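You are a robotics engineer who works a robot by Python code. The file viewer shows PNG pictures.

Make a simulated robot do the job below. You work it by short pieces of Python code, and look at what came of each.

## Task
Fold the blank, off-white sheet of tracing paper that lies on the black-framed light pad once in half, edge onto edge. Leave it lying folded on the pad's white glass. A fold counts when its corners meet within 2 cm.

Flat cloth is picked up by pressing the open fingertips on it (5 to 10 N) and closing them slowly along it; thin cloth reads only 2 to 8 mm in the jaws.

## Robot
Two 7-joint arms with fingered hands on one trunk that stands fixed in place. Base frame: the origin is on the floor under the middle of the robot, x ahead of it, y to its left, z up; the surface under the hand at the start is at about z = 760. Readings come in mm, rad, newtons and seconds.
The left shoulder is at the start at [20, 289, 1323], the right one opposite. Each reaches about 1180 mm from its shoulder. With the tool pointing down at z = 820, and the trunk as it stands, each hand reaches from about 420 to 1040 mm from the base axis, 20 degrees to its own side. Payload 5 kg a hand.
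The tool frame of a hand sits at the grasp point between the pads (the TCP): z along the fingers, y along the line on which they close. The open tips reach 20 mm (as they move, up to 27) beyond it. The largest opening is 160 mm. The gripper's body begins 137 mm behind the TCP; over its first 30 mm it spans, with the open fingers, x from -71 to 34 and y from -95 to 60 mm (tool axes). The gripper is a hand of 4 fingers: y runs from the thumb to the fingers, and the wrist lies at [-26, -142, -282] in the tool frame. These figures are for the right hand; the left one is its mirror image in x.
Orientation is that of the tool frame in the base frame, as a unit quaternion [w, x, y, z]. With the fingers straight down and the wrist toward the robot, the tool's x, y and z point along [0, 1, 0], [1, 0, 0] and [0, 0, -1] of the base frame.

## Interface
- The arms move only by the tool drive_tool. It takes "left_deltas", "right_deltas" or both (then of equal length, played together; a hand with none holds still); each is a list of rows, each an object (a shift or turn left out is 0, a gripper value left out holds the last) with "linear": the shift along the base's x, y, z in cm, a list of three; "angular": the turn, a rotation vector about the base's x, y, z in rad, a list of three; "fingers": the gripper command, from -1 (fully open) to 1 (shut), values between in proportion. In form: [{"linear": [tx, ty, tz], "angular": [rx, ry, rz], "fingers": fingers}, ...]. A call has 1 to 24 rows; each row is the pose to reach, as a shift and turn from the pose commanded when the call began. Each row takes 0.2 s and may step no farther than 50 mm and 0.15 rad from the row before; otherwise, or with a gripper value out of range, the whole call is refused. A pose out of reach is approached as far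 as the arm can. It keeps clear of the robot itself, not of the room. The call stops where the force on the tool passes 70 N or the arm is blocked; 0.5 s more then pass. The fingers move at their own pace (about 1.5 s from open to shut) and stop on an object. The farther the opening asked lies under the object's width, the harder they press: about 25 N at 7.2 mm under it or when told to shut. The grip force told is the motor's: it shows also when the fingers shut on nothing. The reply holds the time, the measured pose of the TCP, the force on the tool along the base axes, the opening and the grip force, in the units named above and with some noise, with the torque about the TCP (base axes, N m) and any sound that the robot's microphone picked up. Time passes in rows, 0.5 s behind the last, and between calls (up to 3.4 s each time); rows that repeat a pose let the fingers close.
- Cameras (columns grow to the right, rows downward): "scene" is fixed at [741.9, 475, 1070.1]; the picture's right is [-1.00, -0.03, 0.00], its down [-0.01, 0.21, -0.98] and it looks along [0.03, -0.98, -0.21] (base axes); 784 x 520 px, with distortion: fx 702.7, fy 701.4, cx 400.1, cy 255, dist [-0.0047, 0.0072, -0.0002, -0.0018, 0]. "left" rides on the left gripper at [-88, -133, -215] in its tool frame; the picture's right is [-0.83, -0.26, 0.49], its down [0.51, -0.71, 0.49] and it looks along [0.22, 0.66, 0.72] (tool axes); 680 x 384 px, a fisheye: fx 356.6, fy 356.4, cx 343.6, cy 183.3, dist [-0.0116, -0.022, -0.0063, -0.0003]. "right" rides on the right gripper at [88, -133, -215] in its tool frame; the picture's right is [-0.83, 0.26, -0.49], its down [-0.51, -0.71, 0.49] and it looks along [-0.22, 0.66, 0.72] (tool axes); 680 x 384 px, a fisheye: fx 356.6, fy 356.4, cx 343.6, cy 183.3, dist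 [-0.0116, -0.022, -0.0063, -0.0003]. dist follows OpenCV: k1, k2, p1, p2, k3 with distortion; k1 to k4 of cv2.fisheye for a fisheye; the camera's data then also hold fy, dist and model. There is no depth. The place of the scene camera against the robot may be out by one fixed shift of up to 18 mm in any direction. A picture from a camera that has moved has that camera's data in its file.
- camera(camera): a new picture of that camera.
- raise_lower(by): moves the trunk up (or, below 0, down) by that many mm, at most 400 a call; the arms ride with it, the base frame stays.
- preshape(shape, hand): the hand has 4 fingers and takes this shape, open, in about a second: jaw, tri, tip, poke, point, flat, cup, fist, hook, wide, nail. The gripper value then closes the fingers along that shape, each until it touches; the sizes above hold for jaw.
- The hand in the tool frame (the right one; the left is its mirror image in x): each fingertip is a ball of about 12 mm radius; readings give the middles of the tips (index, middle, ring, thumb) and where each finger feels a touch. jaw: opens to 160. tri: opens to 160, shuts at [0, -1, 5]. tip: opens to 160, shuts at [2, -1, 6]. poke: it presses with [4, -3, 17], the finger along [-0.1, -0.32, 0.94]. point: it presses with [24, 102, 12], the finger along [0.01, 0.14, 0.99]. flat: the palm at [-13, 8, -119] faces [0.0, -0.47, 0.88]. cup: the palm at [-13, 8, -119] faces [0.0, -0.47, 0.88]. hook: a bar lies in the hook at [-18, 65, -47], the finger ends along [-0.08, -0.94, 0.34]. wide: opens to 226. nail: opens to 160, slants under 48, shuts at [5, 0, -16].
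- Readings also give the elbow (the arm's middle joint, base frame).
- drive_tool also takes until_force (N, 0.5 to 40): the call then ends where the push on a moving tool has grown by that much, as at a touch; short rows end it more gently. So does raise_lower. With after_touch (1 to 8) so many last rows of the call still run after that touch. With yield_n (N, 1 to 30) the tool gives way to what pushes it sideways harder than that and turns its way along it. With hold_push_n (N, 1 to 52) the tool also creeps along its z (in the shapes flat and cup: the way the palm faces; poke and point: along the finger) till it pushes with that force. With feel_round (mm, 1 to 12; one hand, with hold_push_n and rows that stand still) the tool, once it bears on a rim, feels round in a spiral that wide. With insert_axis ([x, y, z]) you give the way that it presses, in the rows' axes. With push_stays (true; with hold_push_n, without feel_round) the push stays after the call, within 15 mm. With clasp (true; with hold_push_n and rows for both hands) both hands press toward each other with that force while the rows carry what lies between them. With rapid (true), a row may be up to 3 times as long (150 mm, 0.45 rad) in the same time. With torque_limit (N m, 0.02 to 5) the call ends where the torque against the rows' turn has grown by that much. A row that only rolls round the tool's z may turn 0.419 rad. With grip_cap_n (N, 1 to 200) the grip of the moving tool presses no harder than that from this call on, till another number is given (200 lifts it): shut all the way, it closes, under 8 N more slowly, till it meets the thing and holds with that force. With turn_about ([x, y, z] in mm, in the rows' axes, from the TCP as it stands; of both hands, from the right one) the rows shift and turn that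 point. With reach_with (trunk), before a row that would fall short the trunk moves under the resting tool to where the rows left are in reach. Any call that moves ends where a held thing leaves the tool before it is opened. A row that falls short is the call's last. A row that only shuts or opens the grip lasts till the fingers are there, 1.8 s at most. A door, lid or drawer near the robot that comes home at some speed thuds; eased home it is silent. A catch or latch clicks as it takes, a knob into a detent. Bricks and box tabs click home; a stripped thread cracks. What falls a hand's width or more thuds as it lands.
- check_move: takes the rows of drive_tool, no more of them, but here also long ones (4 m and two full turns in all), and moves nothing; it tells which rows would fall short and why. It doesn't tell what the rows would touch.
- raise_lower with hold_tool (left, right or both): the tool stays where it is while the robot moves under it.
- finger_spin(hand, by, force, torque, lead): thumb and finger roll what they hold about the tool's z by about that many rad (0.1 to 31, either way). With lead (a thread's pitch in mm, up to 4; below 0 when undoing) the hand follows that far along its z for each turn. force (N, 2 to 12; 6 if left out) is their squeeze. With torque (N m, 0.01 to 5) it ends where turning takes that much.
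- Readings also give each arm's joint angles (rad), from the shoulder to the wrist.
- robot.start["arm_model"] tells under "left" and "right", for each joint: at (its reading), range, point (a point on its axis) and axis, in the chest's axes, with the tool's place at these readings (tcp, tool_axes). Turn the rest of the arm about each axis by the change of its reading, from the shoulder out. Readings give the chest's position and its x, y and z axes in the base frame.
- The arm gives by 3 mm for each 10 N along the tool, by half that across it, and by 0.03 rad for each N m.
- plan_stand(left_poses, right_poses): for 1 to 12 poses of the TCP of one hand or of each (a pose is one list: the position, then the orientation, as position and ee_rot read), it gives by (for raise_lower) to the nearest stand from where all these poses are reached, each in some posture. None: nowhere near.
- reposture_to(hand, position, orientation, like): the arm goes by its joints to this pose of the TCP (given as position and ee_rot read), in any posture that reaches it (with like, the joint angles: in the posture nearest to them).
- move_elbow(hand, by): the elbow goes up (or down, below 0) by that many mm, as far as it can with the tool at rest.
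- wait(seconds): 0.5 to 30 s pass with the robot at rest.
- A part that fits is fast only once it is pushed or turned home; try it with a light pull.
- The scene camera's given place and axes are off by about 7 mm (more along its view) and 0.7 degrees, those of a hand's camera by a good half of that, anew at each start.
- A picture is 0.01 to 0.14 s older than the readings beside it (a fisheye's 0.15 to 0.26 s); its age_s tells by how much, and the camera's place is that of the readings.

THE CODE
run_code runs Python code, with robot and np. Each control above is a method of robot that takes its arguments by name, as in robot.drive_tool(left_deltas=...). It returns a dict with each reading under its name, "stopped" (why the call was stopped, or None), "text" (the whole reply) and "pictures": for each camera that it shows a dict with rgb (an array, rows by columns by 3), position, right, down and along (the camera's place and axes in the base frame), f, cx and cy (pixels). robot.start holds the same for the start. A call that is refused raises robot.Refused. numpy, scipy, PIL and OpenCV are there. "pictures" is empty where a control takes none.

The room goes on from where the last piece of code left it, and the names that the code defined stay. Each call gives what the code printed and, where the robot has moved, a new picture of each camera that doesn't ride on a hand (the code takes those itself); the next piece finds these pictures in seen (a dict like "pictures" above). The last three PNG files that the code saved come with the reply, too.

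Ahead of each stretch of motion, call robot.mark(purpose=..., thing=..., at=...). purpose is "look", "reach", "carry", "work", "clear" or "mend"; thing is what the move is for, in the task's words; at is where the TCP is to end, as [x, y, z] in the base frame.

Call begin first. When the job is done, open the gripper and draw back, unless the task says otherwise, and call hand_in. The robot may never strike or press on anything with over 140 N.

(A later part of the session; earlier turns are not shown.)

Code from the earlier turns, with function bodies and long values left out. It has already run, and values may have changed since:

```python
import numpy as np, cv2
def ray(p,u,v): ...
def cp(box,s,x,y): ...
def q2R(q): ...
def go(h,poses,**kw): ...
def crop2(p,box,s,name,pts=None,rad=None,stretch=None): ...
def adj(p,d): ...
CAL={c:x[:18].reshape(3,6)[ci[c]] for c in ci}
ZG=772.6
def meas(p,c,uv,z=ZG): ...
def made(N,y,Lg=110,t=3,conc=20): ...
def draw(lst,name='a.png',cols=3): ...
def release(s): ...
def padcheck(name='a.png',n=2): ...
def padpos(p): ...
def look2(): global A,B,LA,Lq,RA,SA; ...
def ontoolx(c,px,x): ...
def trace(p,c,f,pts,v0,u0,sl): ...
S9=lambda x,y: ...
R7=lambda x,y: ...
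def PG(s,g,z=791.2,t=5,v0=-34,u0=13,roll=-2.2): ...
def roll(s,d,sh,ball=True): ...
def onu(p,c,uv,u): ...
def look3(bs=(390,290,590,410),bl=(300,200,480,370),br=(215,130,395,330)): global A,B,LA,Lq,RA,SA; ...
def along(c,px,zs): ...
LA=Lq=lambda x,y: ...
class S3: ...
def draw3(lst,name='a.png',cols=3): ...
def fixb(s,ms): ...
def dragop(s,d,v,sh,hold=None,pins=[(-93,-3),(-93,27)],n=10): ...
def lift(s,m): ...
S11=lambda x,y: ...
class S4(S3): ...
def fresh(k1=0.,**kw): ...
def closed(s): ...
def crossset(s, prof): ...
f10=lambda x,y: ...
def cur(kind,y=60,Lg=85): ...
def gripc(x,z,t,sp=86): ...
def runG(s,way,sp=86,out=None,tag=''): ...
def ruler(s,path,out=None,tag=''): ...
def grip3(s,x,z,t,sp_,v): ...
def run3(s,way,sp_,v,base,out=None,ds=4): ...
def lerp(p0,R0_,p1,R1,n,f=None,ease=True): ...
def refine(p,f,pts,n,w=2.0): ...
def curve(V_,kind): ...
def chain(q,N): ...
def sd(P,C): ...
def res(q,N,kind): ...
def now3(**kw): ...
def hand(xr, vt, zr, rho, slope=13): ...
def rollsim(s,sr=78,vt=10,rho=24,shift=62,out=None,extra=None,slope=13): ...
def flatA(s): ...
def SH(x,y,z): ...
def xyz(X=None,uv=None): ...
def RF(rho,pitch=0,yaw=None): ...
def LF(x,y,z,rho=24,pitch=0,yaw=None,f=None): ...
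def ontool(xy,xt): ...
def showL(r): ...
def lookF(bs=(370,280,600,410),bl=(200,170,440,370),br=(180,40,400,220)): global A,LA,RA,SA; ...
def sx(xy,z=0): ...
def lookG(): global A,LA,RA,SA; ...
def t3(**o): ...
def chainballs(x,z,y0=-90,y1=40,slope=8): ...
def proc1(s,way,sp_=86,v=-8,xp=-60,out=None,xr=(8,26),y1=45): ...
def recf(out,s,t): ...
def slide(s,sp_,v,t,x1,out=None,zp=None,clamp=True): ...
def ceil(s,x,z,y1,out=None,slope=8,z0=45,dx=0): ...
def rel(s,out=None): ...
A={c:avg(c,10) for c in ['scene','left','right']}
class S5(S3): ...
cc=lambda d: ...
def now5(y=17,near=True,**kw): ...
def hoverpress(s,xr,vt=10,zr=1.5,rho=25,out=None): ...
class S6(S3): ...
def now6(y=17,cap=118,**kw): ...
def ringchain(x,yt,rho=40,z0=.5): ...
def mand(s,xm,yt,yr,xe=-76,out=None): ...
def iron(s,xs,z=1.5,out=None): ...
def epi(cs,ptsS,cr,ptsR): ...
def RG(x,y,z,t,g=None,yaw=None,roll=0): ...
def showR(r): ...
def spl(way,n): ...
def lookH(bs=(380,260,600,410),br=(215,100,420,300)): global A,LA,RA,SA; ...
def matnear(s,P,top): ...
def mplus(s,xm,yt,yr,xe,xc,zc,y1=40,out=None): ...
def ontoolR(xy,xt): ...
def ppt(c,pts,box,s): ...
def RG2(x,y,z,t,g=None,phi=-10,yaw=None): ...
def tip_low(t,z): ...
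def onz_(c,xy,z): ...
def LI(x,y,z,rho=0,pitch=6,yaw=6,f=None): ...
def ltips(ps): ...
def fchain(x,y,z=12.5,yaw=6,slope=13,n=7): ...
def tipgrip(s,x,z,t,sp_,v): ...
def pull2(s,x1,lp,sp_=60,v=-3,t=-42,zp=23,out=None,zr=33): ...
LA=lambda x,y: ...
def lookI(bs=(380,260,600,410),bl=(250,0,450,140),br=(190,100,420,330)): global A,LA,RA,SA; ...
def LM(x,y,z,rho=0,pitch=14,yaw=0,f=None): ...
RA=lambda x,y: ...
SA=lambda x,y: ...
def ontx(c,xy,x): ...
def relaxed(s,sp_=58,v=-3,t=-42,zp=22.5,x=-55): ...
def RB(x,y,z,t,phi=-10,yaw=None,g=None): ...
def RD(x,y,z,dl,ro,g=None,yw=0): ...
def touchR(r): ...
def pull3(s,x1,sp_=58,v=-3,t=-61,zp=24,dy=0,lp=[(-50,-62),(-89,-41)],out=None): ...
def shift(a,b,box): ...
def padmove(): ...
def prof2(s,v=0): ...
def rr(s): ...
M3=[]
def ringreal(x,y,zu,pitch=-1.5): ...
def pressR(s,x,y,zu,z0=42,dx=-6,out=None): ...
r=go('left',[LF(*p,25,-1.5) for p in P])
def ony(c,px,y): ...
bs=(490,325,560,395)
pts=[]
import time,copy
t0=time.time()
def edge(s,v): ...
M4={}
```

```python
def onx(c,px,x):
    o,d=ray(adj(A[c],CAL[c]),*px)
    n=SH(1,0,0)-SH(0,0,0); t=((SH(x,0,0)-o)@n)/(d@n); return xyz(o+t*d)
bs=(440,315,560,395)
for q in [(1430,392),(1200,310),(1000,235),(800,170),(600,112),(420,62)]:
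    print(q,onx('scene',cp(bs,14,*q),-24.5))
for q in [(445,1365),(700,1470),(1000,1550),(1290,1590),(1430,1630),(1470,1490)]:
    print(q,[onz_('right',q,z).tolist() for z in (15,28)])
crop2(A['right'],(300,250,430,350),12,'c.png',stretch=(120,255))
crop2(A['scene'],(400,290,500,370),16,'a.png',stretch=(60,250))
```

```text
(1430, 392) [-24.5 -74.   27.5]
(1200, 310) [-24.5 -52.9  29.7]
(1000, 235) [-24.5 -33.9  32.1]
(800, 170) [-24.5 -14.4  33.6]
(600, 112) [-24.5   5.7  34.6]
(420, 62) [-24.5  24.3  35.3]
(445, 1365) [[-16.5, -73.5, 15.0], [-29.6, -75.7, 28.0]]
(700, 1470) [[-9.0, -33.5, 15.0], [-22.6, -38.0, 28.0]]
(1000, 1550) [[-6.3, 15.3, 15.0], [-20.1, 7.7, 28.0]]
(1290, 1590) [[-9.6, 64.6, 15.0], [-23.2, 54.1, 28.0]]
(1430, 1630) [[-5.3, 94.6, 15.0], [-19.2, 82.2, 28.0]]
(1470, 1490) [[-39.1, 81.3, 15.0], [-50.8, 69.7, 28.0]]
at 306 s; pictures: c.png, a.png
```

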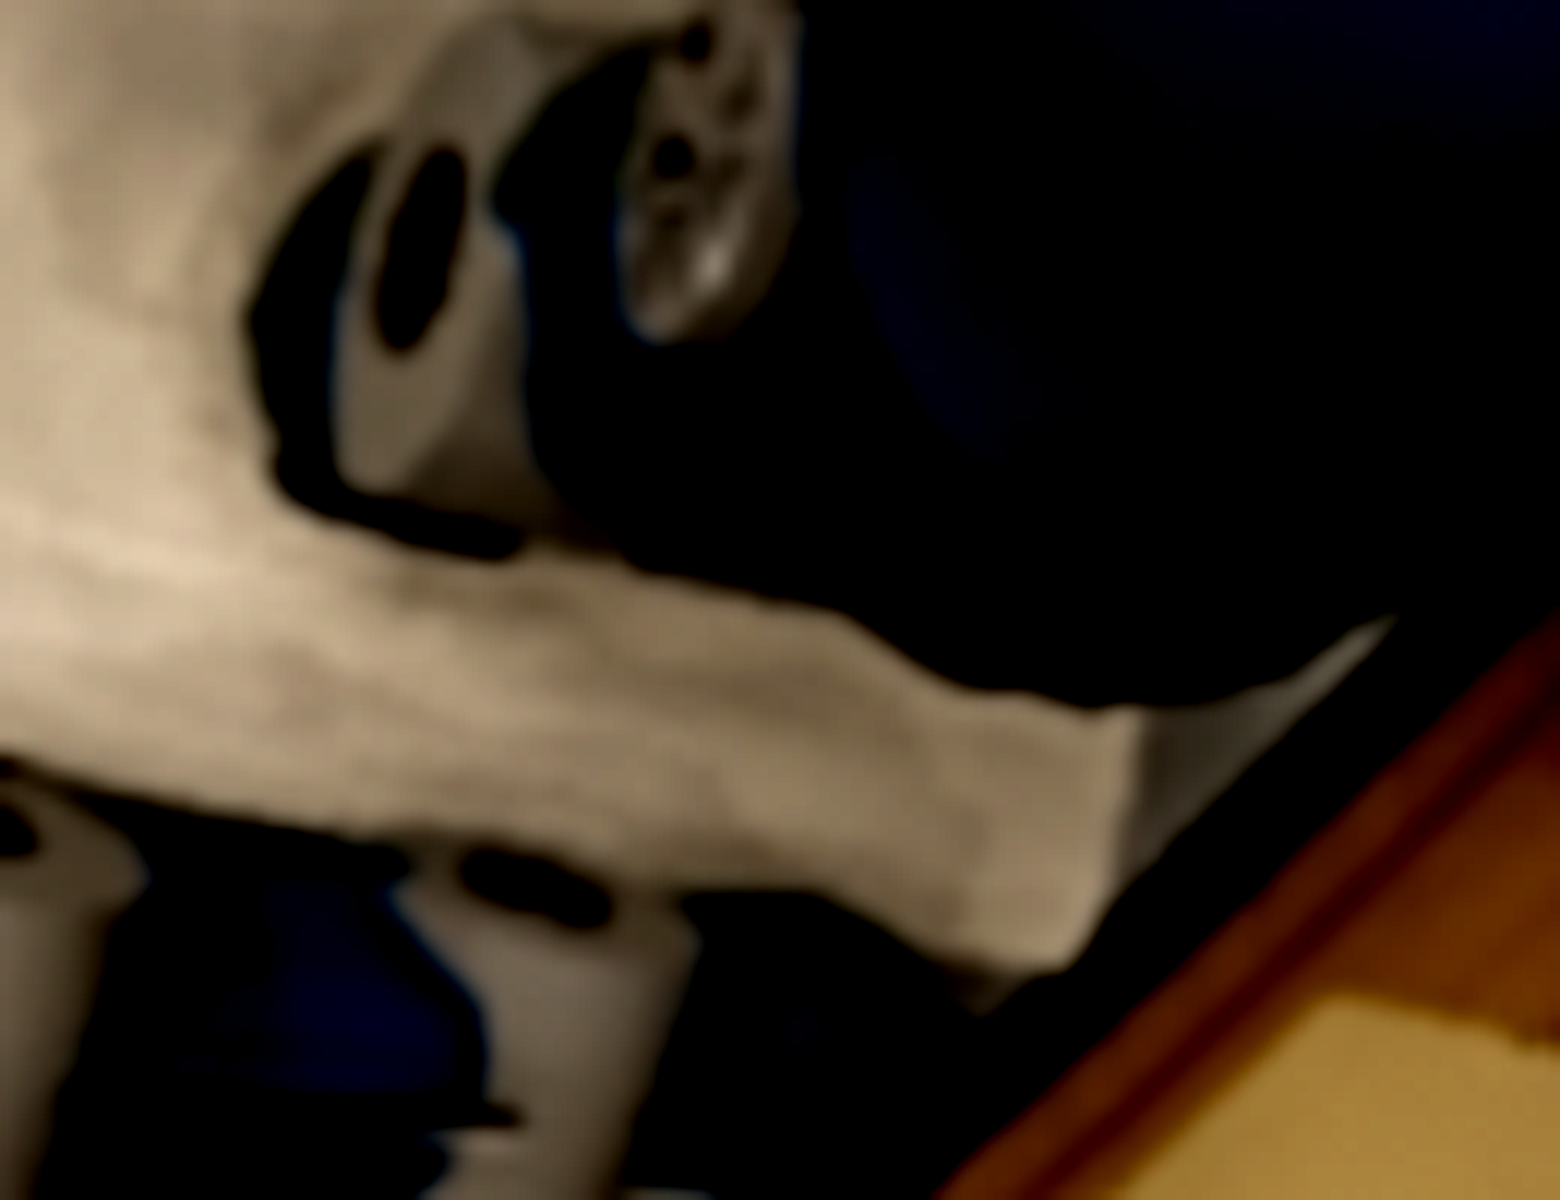

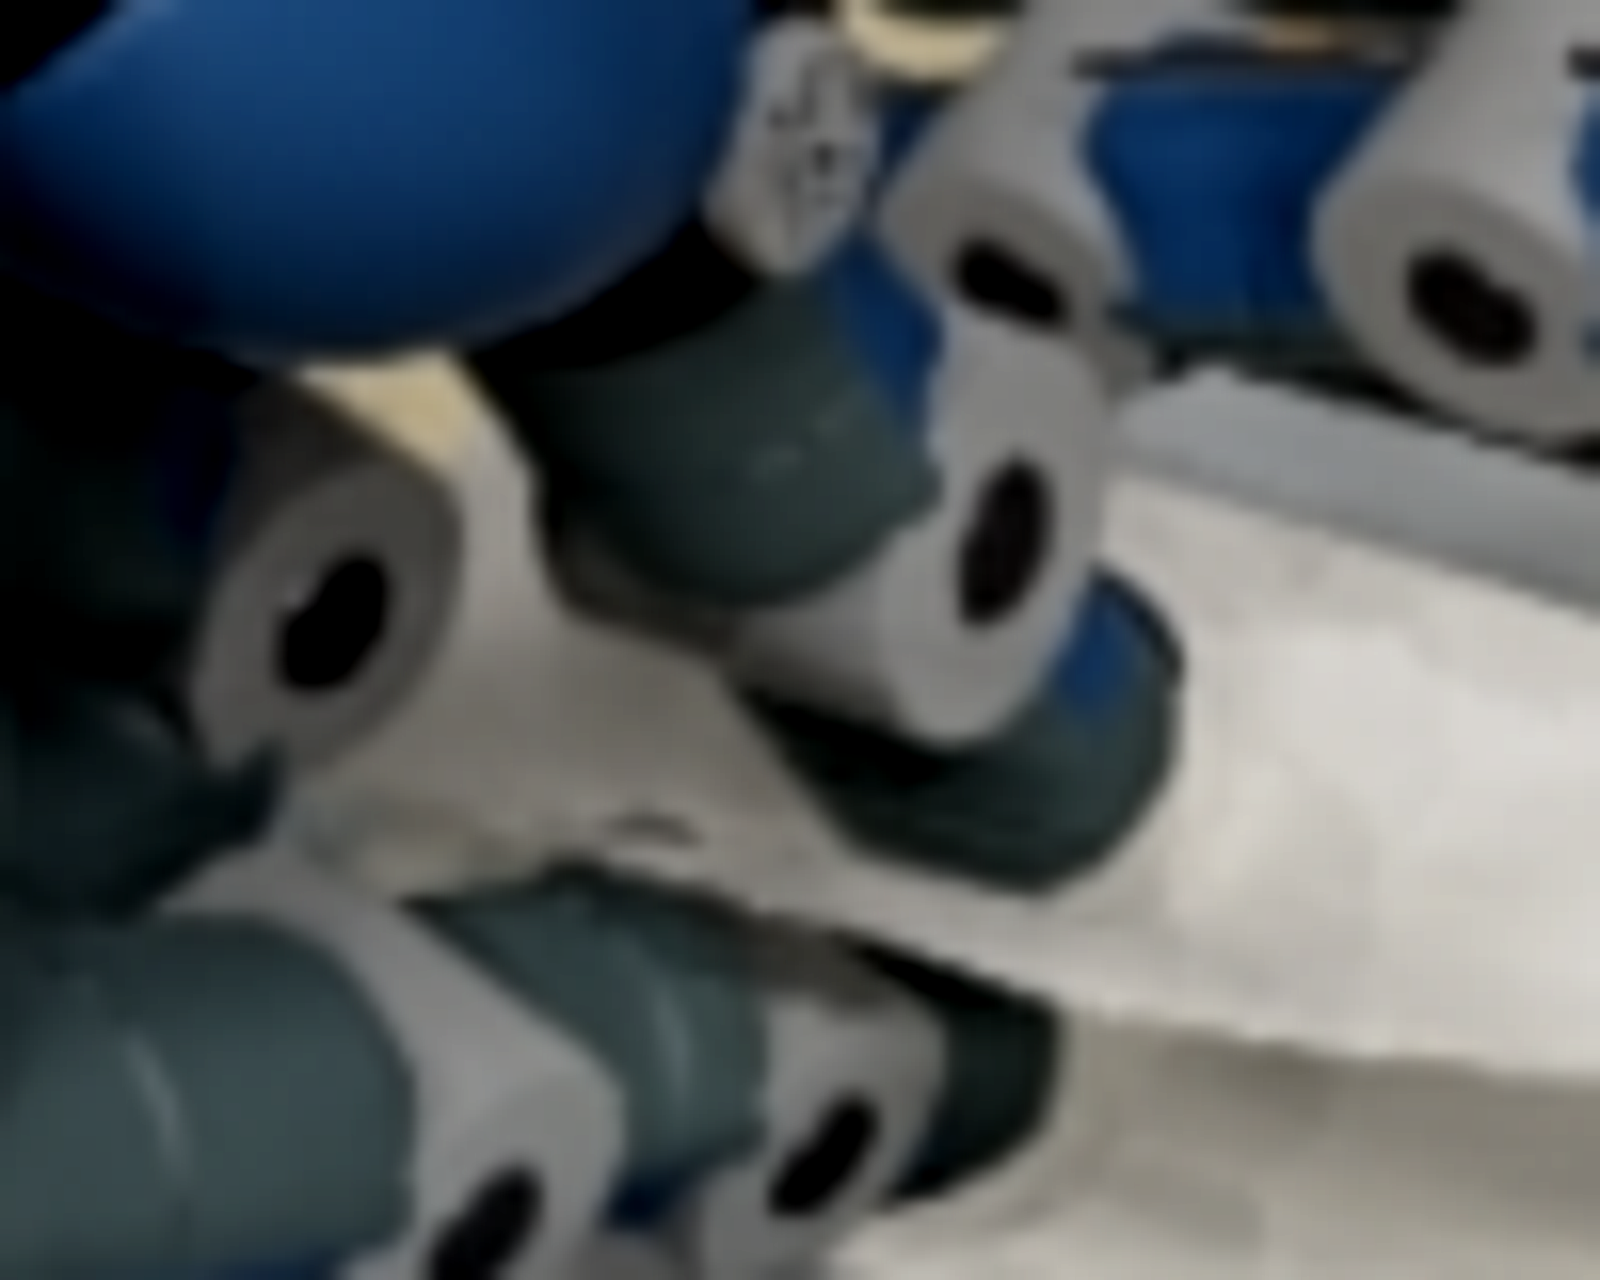

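```python
rr=robot.camera(camera='scene')
print([k for k in rr.keys()])
p=np.array(r['right_position']); Rm=q2R(r['right_ee_rot']); T=p+Rm.apply(np.array(r['right_fingertips'])); print(xyz(T))
print('ring PIP hub',t3(scene=(1065,415),right=(875,1545)))
print('ring DIP hub',t3(scene=(862,400),right=(1170,1580)))
print('thumb DIP hub',t3(scene=(860,512),right=(1110,1262)))
print('thumb nail',t3(scene=(920,545),right=(1060,1385)))
for yw in (5.6,0,-4,10,14):
    print(yw,ltips(LF(-35,47,22.8,25,-1.5,yw)), xyz(LF(-35,47,22.8,25,-1.5,yw)[0]+LF(-35,47,22.8,25,-1.5,yw)[1].apply([26,-142,-282])))
```

```text
['stopped', 'text', 'taken', 'pictures']
[[ -84.9    1.3   12. ]
 [-162.4   19.1   71.1]
 [-168.    47.7   85.2]
 [ -74.9    1.2   32.4]]
ring PIP hub (array([-56.7, -28. ,  65.6]), [0.3, 0.3])
ring DIP hub (array([-55.1,  12.3,  60. ]), [0.6, 0.6])
thumb DIP hub (array([-100. ,  -18.2,   58.1]), [0.4, 0.4])
thumb nail (array([-66.2,  -6.3,  41.6]), [0.4, 0.4])
5.6 [[36.1, 43.4, 56.5], [-0.3, 61.4, 42.2], [-35.0, 47.0, 22.8], [75.8, -29.0, 75.9]] [ -38.2 -332.2   95. ]
0 [[35.4, 36.5, 56.5], [1.0, 58.0, 42.2], [-35.0, 47.0, 22.8], [67.9, -39.5, 75.9]] [ -75.2 -330.    95. ]
-4 [[34.4, 31.6, 56.5], [1.6, 55.5, 42.2], [-35.0, 47.0, 22.8], [61.6, -46.5, 75.9]] [-101.4 -326.4   95. ]
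10 [[36.1, 48.9, 56.5], [-1.5, 64.0, 42.2], [-35.0, 47.0, 22.8], [81.3, -20.3, 75.9]] [  -9.1 -331.3   95. ]
14 [[35.8, 53.9, 56.5], [-2.7, 66.4, 42.2], [-35.0, 47.0, 22.8], [85.7, -12.1, 75.9]] [  17.2 -328.5   95. ]
at 306 s; pictures: none, as the robot has not moved
```

```python
robot.mark(purpose='work',thing='crease of the tracing paper',at=[float(v) for v in LF(-34,50,22.8,25,-1.5,10)[0]])
n=10; ps_=[]
for i in range(1,n+1):
    a=i/n; e=0.5-0.5*np.cos(np.pi*a); e=.5*e+.5*a
    ps_.append(LF(-34-3*np.sin(np.pi*min(1,e))**1*1.0,46+4*min(1,e*2),52+(22.8-52)*e,25,-1.5,5.6+4.4*min(1,e*2)))
ps_+= [ps_[-1]]*2
r=go('left',ps_); showL(r)
lookI(bs=(340,250,600,420),bl=(150,0,520,220),br=(150,60,450,340))
```

```text
t 308.2 stopped None uvz [145.9 -38.3 722. ] F [1.0, -0.2, 0.6] T [-0.03, -0.02, 0.05] gap 153.6 grip 0.1
 tips tool [[-21.2, 152.3, -39.2], [18.2, 168.8, -31.2], [56.8, 156.0, -39.2], [-65.9, 90.6, -75.4]]
 tips uvz [[99.8, 67.7, 830.6], [61.1, 79.8, 814.9], [29.0, 59.2, 798.9], [151.2, 3.8, 850.2]]
  | left_mean force: [0.05, 0.42, 0.43]
  | right_mean force: [-0.73, 2.59, 7.1]
  | right_touch: [[8.9, 13.9, 15.6], [-17.2, 52.6, -41.1], -, -]
 L tips xyz (index,middle,ring,thumb) [[35.9, 48.7, 58.0], [-1.4, 64.5, 42.3], [-35.4, 47.2, 26.3], [80.8, -19.9, 77.6]] F [0.05, 0.42, 0.43]
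at 308 s; pictures: scene, a.png, c.png
```

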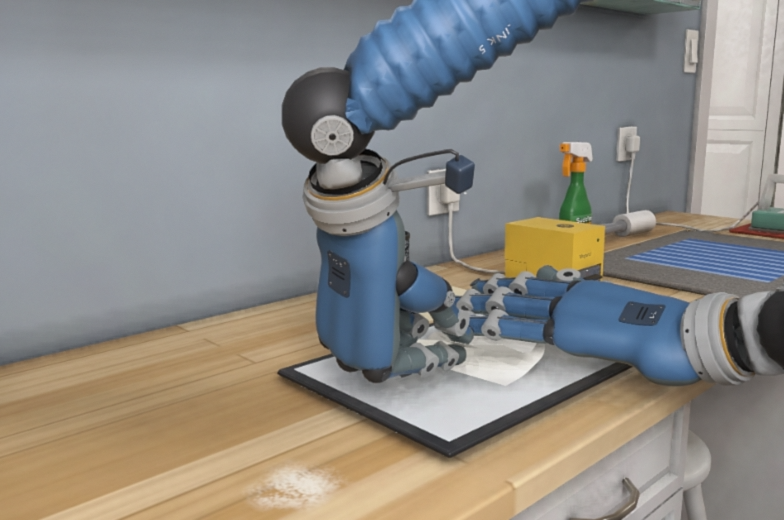

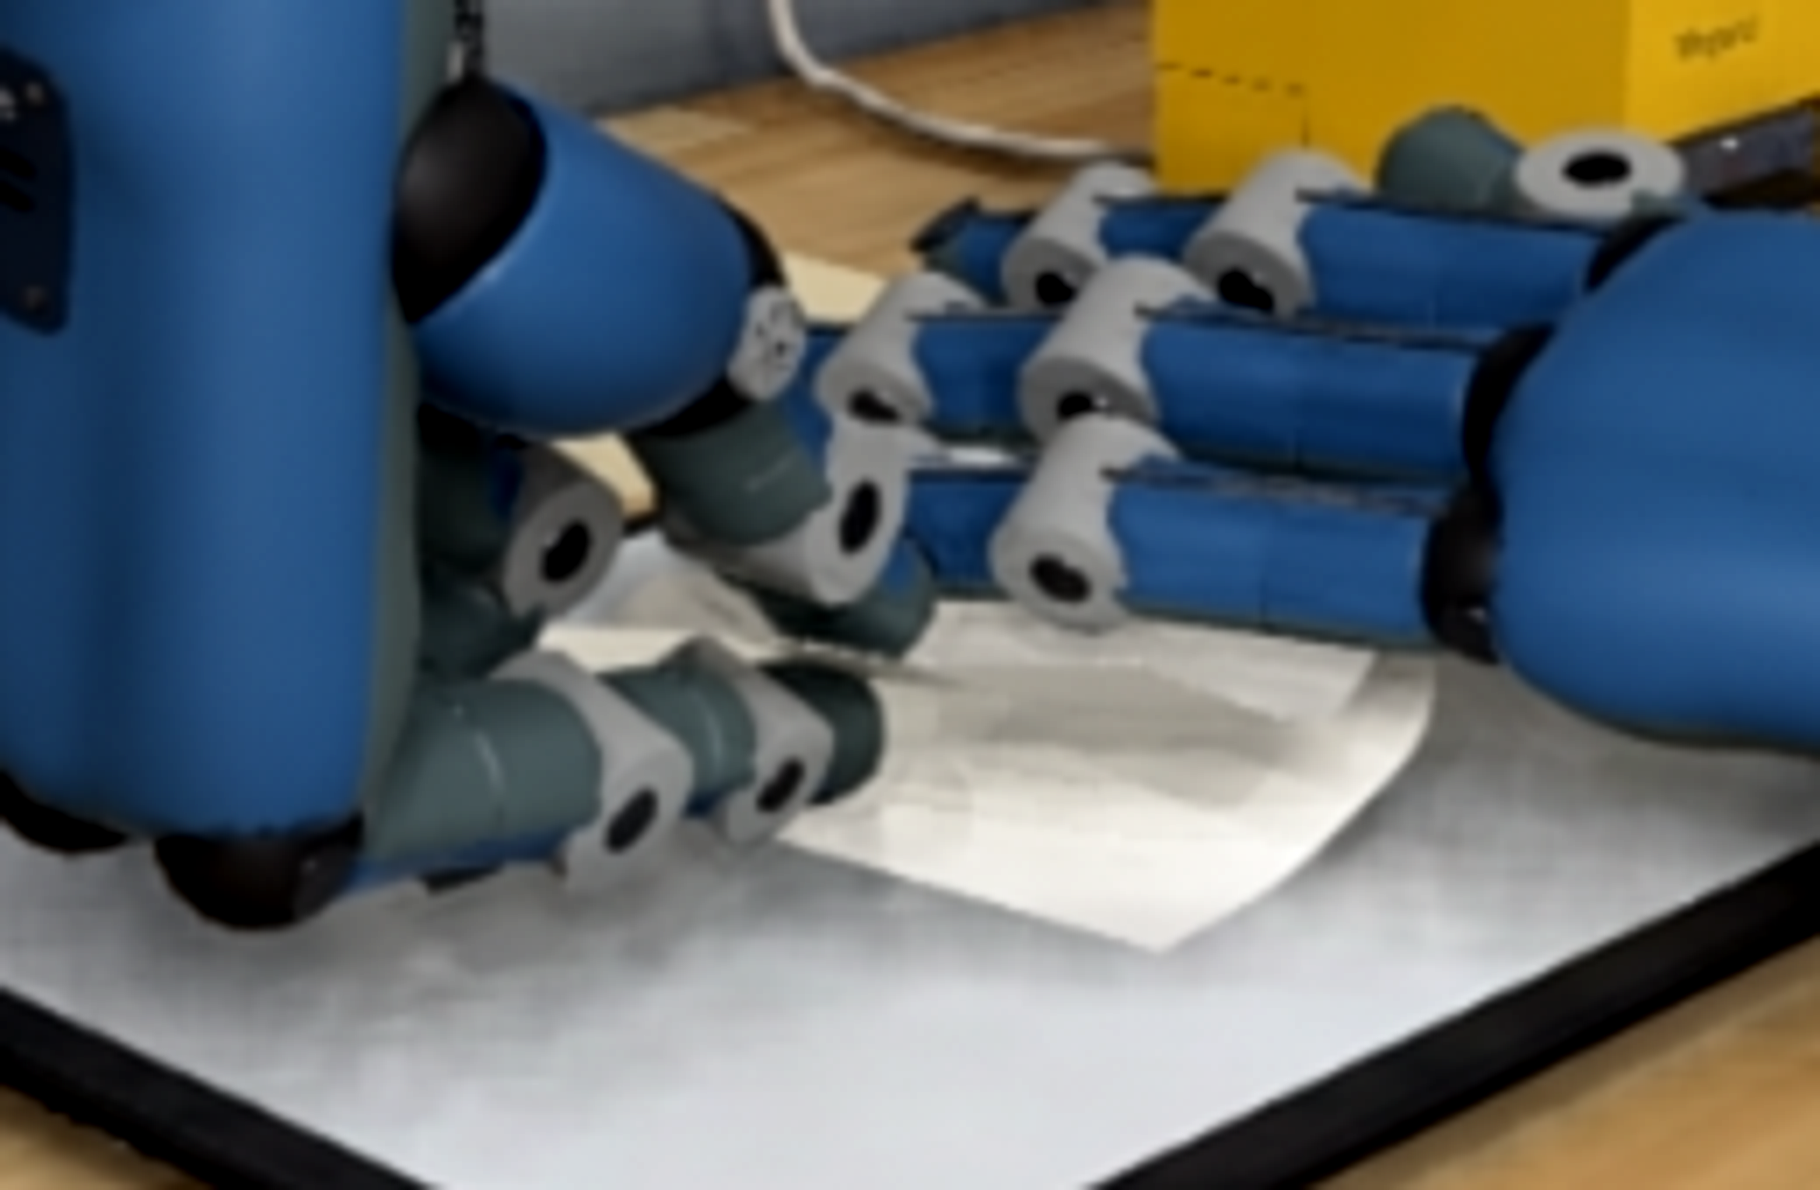

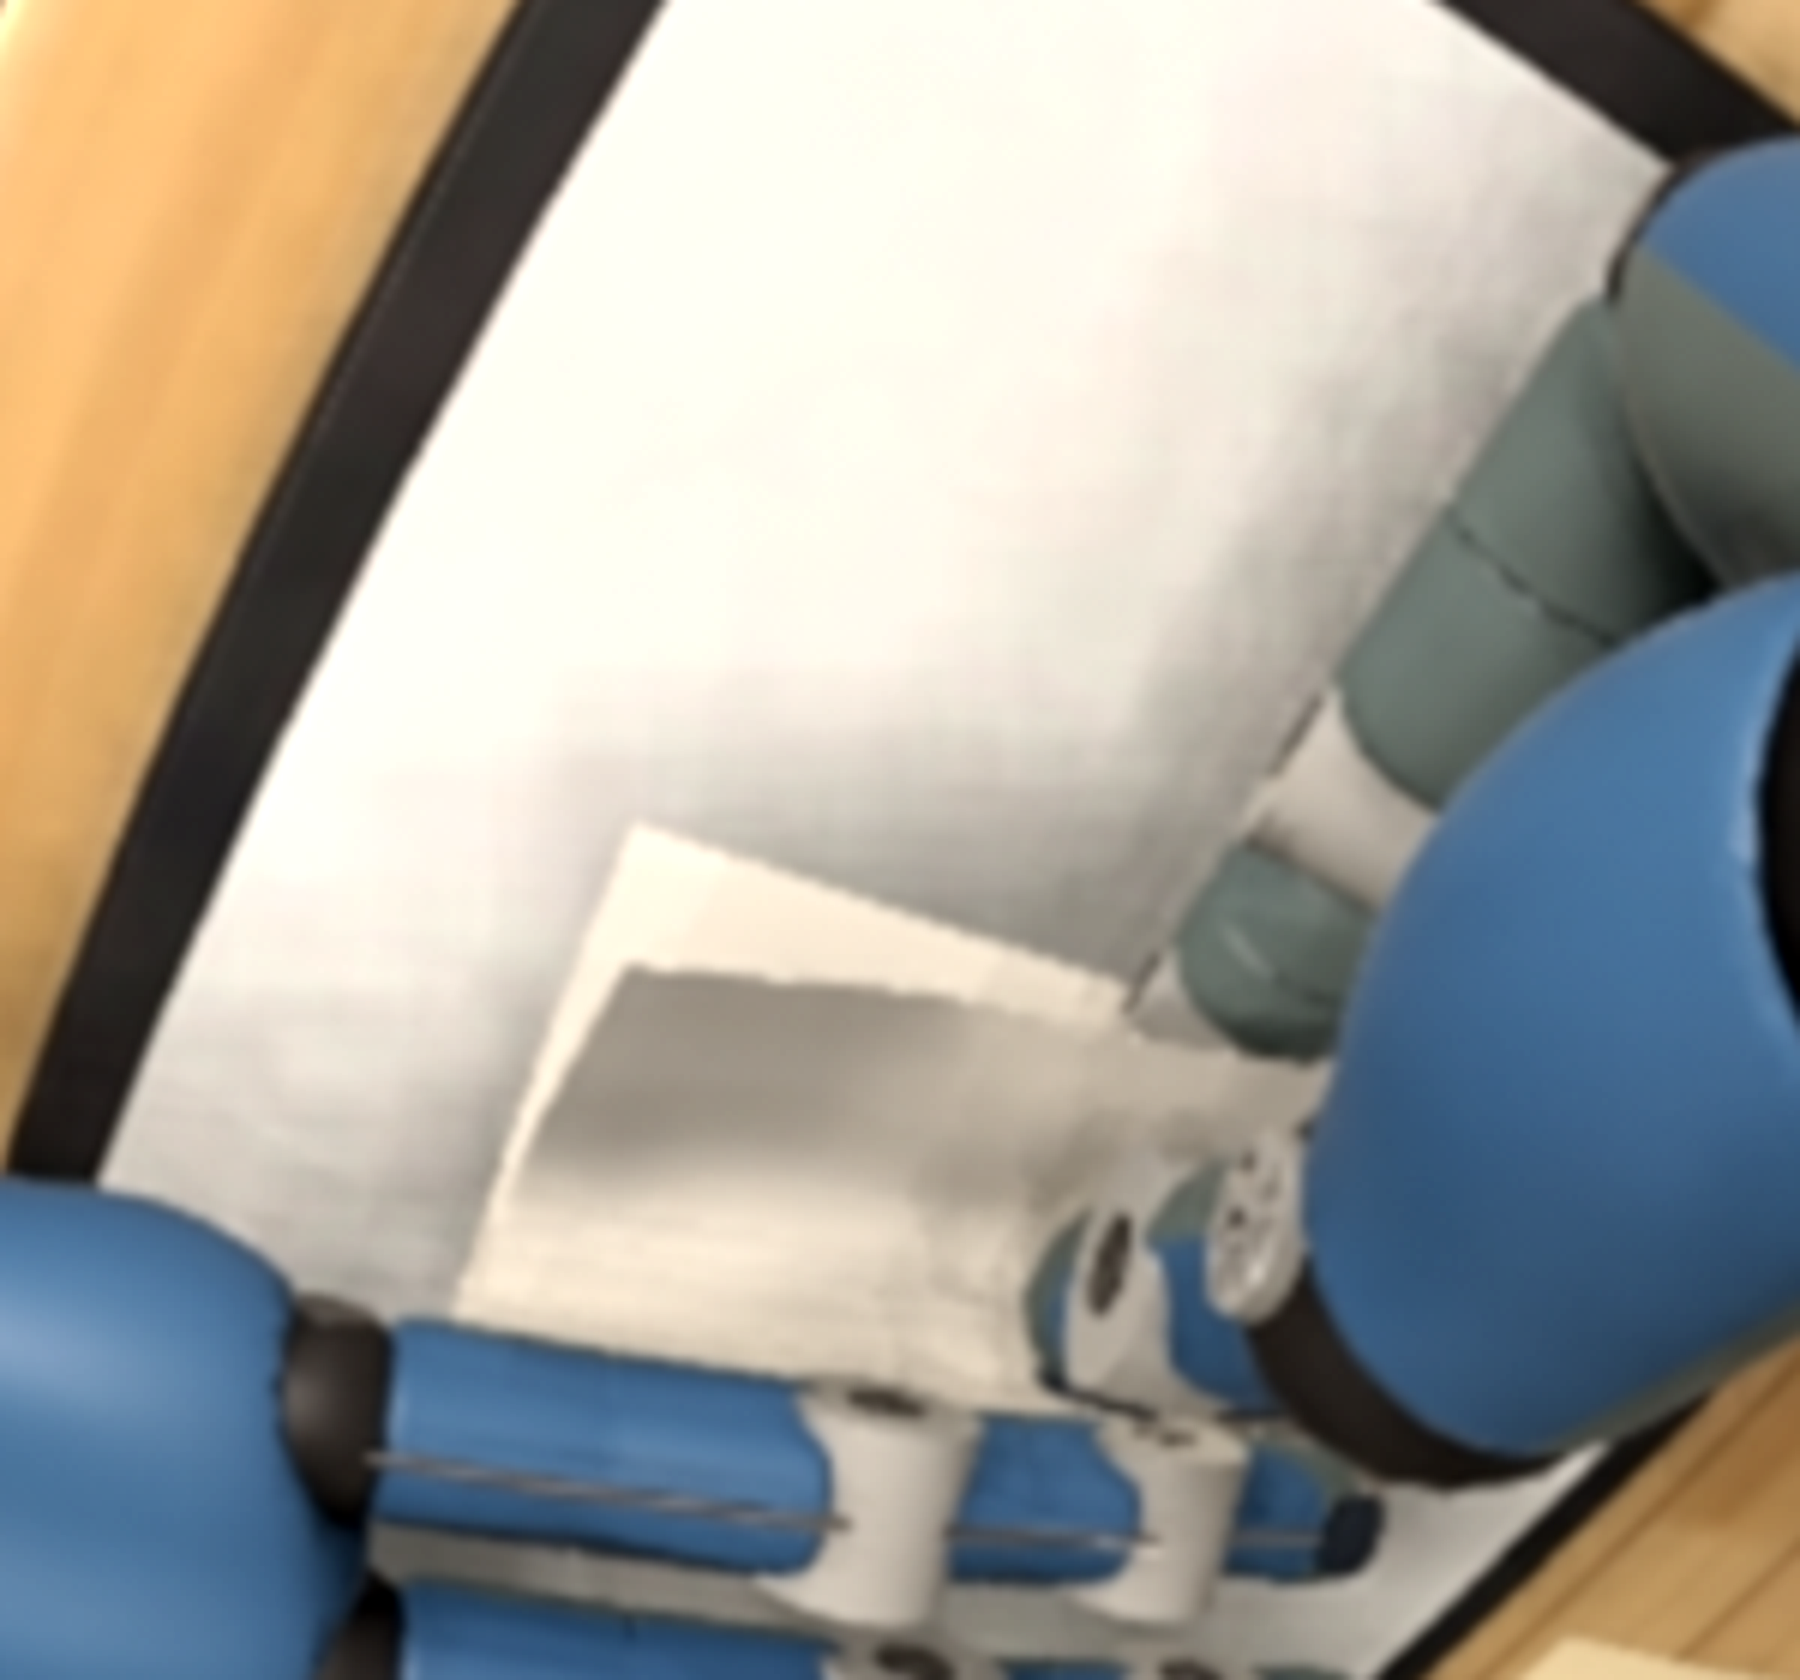

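```python
robot.mark(purpose='work',thing='crease of the tracing paper',at=[float(v) for v in LF(-26,40,60,25,-1.5,10)[0]])
ps_=[LF(-34,50,z,25,-1.5,10) for z in (21.5,20.3,20.3,20.3)]
r=go('left',ps_); showL(r)
P=spl([[-34,50,20.3],[-33,50,36],[-30,47,50],[-24,40,62]],8)
r=go('left',[LF(*p,25,-1.5,10) for p in P]); showL(r)
lookI(bs=(340,250,600,420),bl=(150,0,520,220),br=(150,60,450,360))
```

```text
t 309.1 stopped None uvz [146.5 -36.8 718.4] F [-0.7, 1.6, 0.8] T [-0.02, -0.05, 0.08] gap 153.6 grip 0.0
 tips tool [[-21.2, 152.3, -39.2], [18.2, 168.8, -31.2], [57.3, 156.3, -37.6], [-65.9, 90.6, -75.4]]
 tips uvz [[100.4, 69.3, 827.0], [61.7, 81.4, 811.3], [29.4, 61.8, 793.9], [151.8, 5.4, 846.6]]
  | left_mean force: [-0.04, 0.34, 0.18]
  | right_mean force: [-0.86, 2.0, 6.89]
  | right_touch: [[9.2, 15.4, 16.4], [-16.5, 51.8, -41.5], -, -]
 L tips xyz (index,middle,ring,thumb) [[36.7, 50.3, 54.4], [-0.7, 66.1, 38.7], [-34.7, 49.7, 21.3], [81.6, -18.4, 74.0]] F [-0.04, 0.34, 0.18]
t 311.3 stopped None uvz [157.1 -46.5 760.6] F [-0.5, 0.0, -0.1] T [0.01, 0.03, 0.01] gap 153.6 grip 0.1
 tips tool [[-21.2, 152.3, -39.2], [18.2, 168.8, -31.2], [57.3, 156.3, -37.6], [-65.9, 90.6, -75.4]]
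 tips uvz [[110.8, 59.6, 869.1], [72.2, 71.7, 853.3], [40.0, 52.1, 835.9], [162.2, -4.3, 888.8]]
  | right_touch: [[8.5, 15.0, 15.7], [-16.9, 52.7, -41.7], -, -]
 L tips xyz (index,middle,ring,thumb) [[46.1, 39.6, 96.5], [8.8, 55.4, 80.7], [-25.1, 39.0, 63.3], [91.0, -29.0, 116.2]] F [-0.5, 0.0, -0.1]
at 311 s; pictures: scene, a.png, c.png
```

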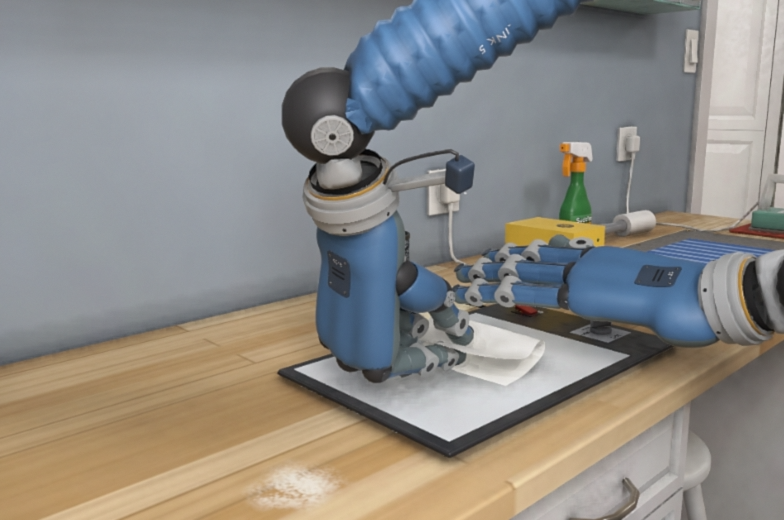

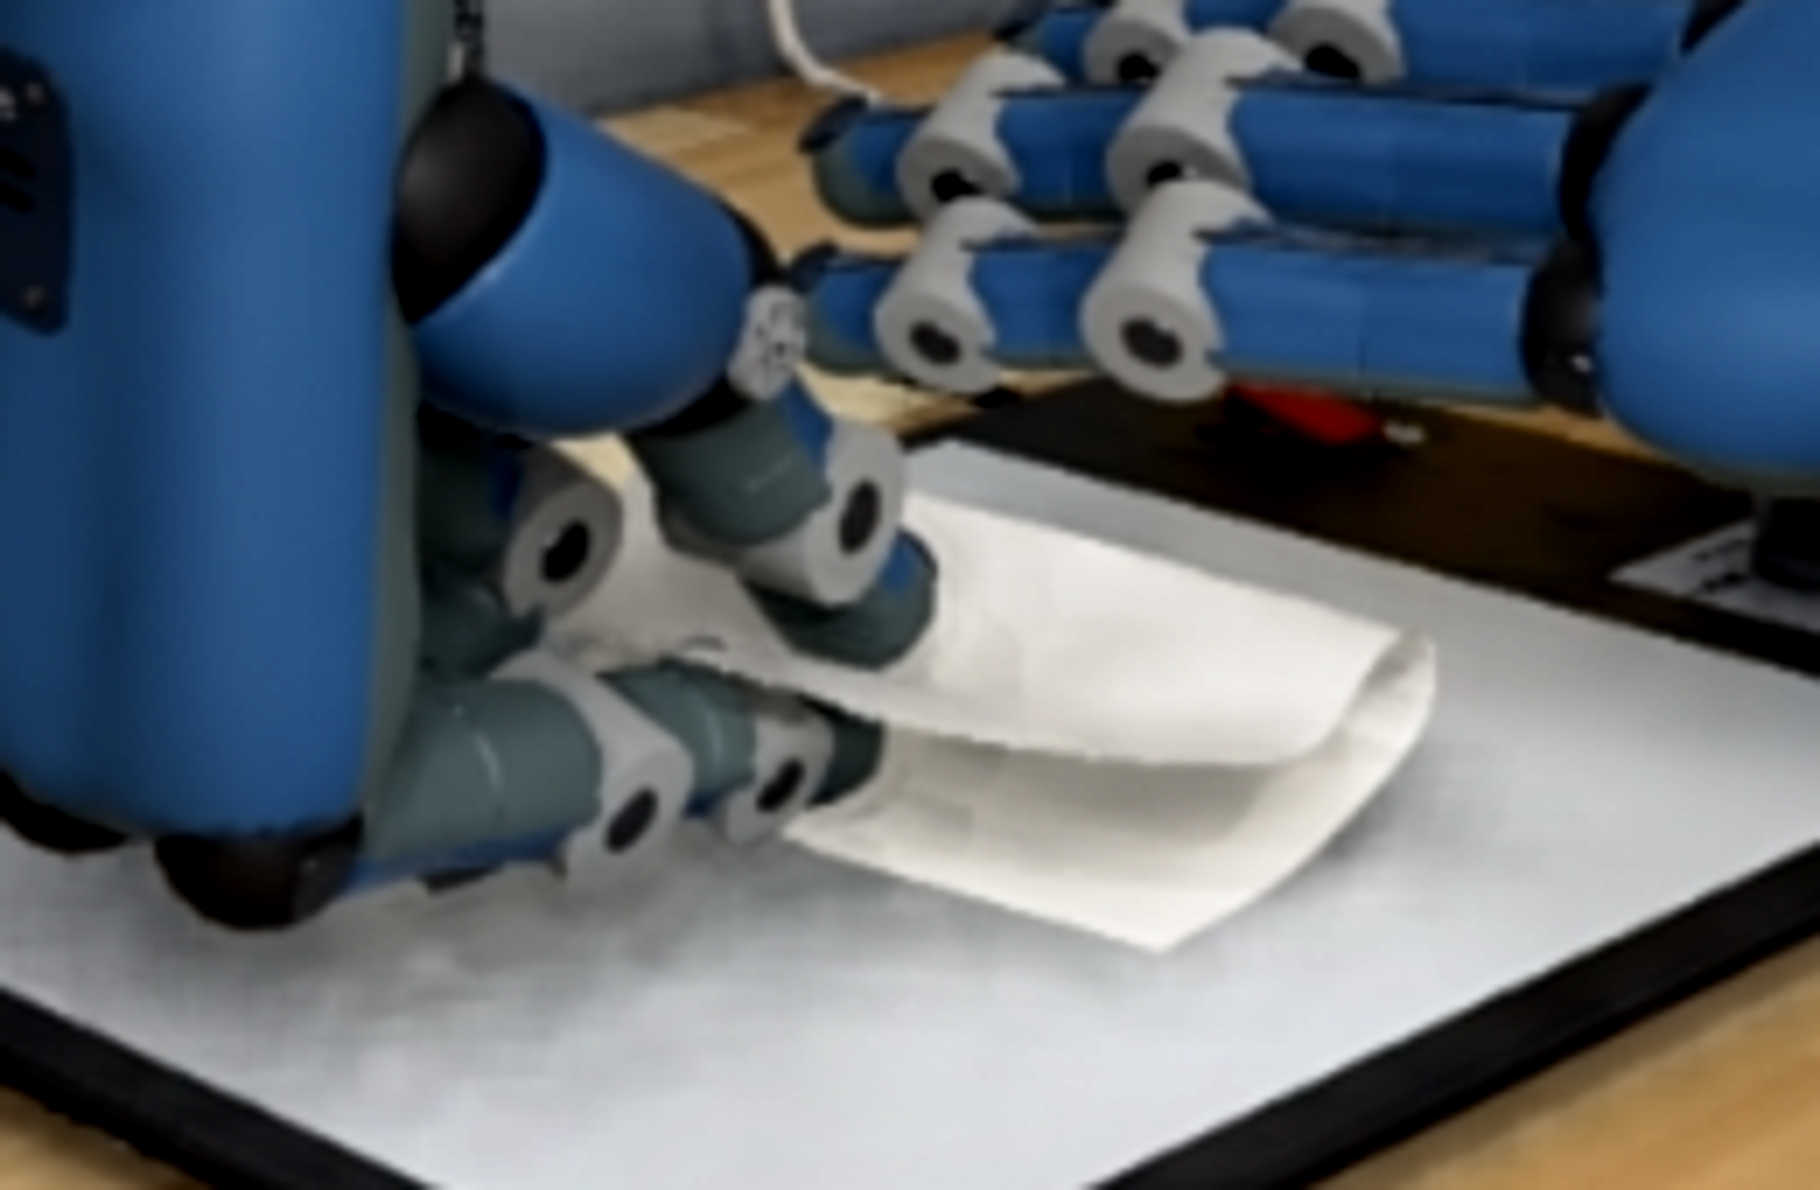

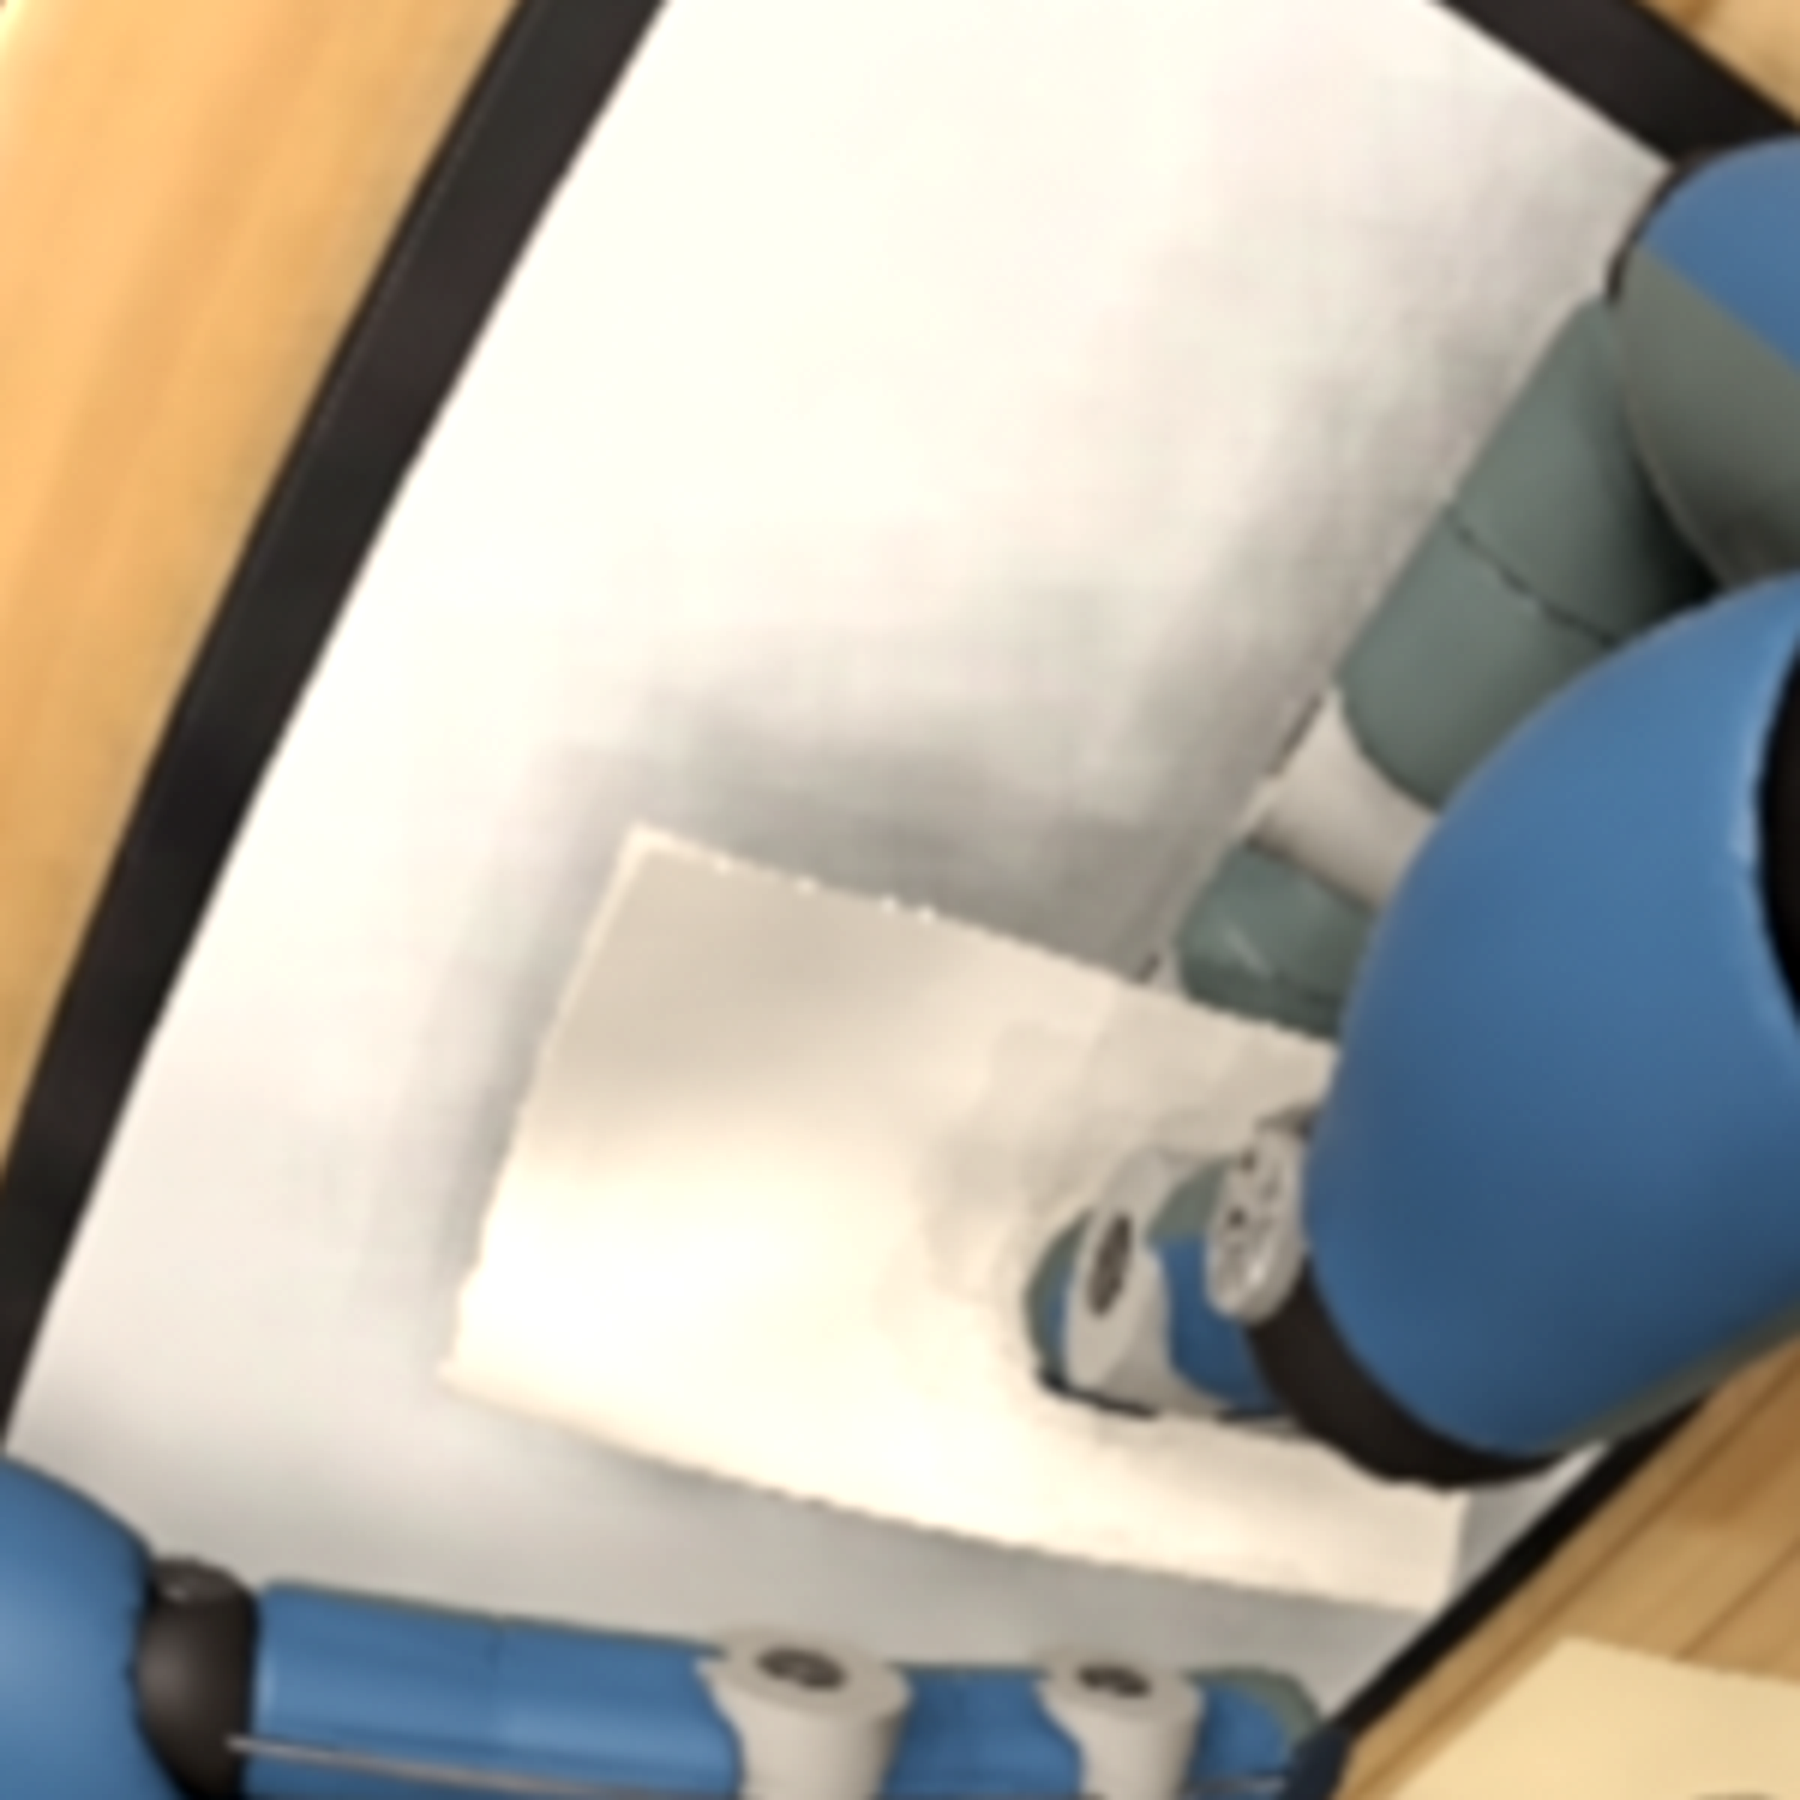

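```python
epi('scene',[(1400,633),(1200,577),(1050,530),(910,492)],'right',[(445,1372),(520,1405),(600,1440),(700,1468),(850,1510),(1000,1545),(1150,1575)])
for q in [(1400,633),(1300,605),(1200,577),(1050,530),(910,492)]: print(q,onx('scene',SA(*q),-25.5))
for q in [(445,1372),(700,1468),(1000,1545),(1290,1595),(1435,1615)]: print(q,[onz_('right',q,z).tolist() for z in (25,33)])
bs=(490,325,560,395)
crop2(A['scene'],bs,18,'a.png',stretch=(110,250))
```

```text
(445, 1372) [[-33.8, -76.3, 33.5]]
(520, 1405) [[-30.6, -65.4, 32.4]]
(600, 1440) [[-26.8, -53.4, 31.2]]
(700, 1468) [[-27.2, -39.6, 32.1]]
(850, 1510) [[-27.6, -18.5, 33.7]]
(1000, 1545) [[-29.0, 2.9, 35.5]]
(1150, 1575) []
(1400, 633) [-25.5 -71.8  30.2]
(1300, 605) [-25.5 -53.4  30.9]
(1200, 577) [-25.5 -34.5  31.7]
(1050, 530) [-25.5  -5.1  33.7]
(910, 492) [-25.5  23.5  34.6]
(445, 1372) [[-25.2, -74.9, 25.0], [-33.4, -76.1, 33.0]]
(700, 1468) [[-19.8, -37.1, 25.0], [-28.2, -39.9, 33.0]]
(1000, 1545) [[-17.9, 9.0, 25.0], [-26.4, 4.4, 33.0]]
(1290, 1595) [[-18.8, 57.1, 25.0], [-27.3, 50.6, 33.0]]
(1435, 1615) [[-19.5, 83.6, 25.0], [-27.9, 76.1, 33.0]]
at 311 s; pictures: a.png
```

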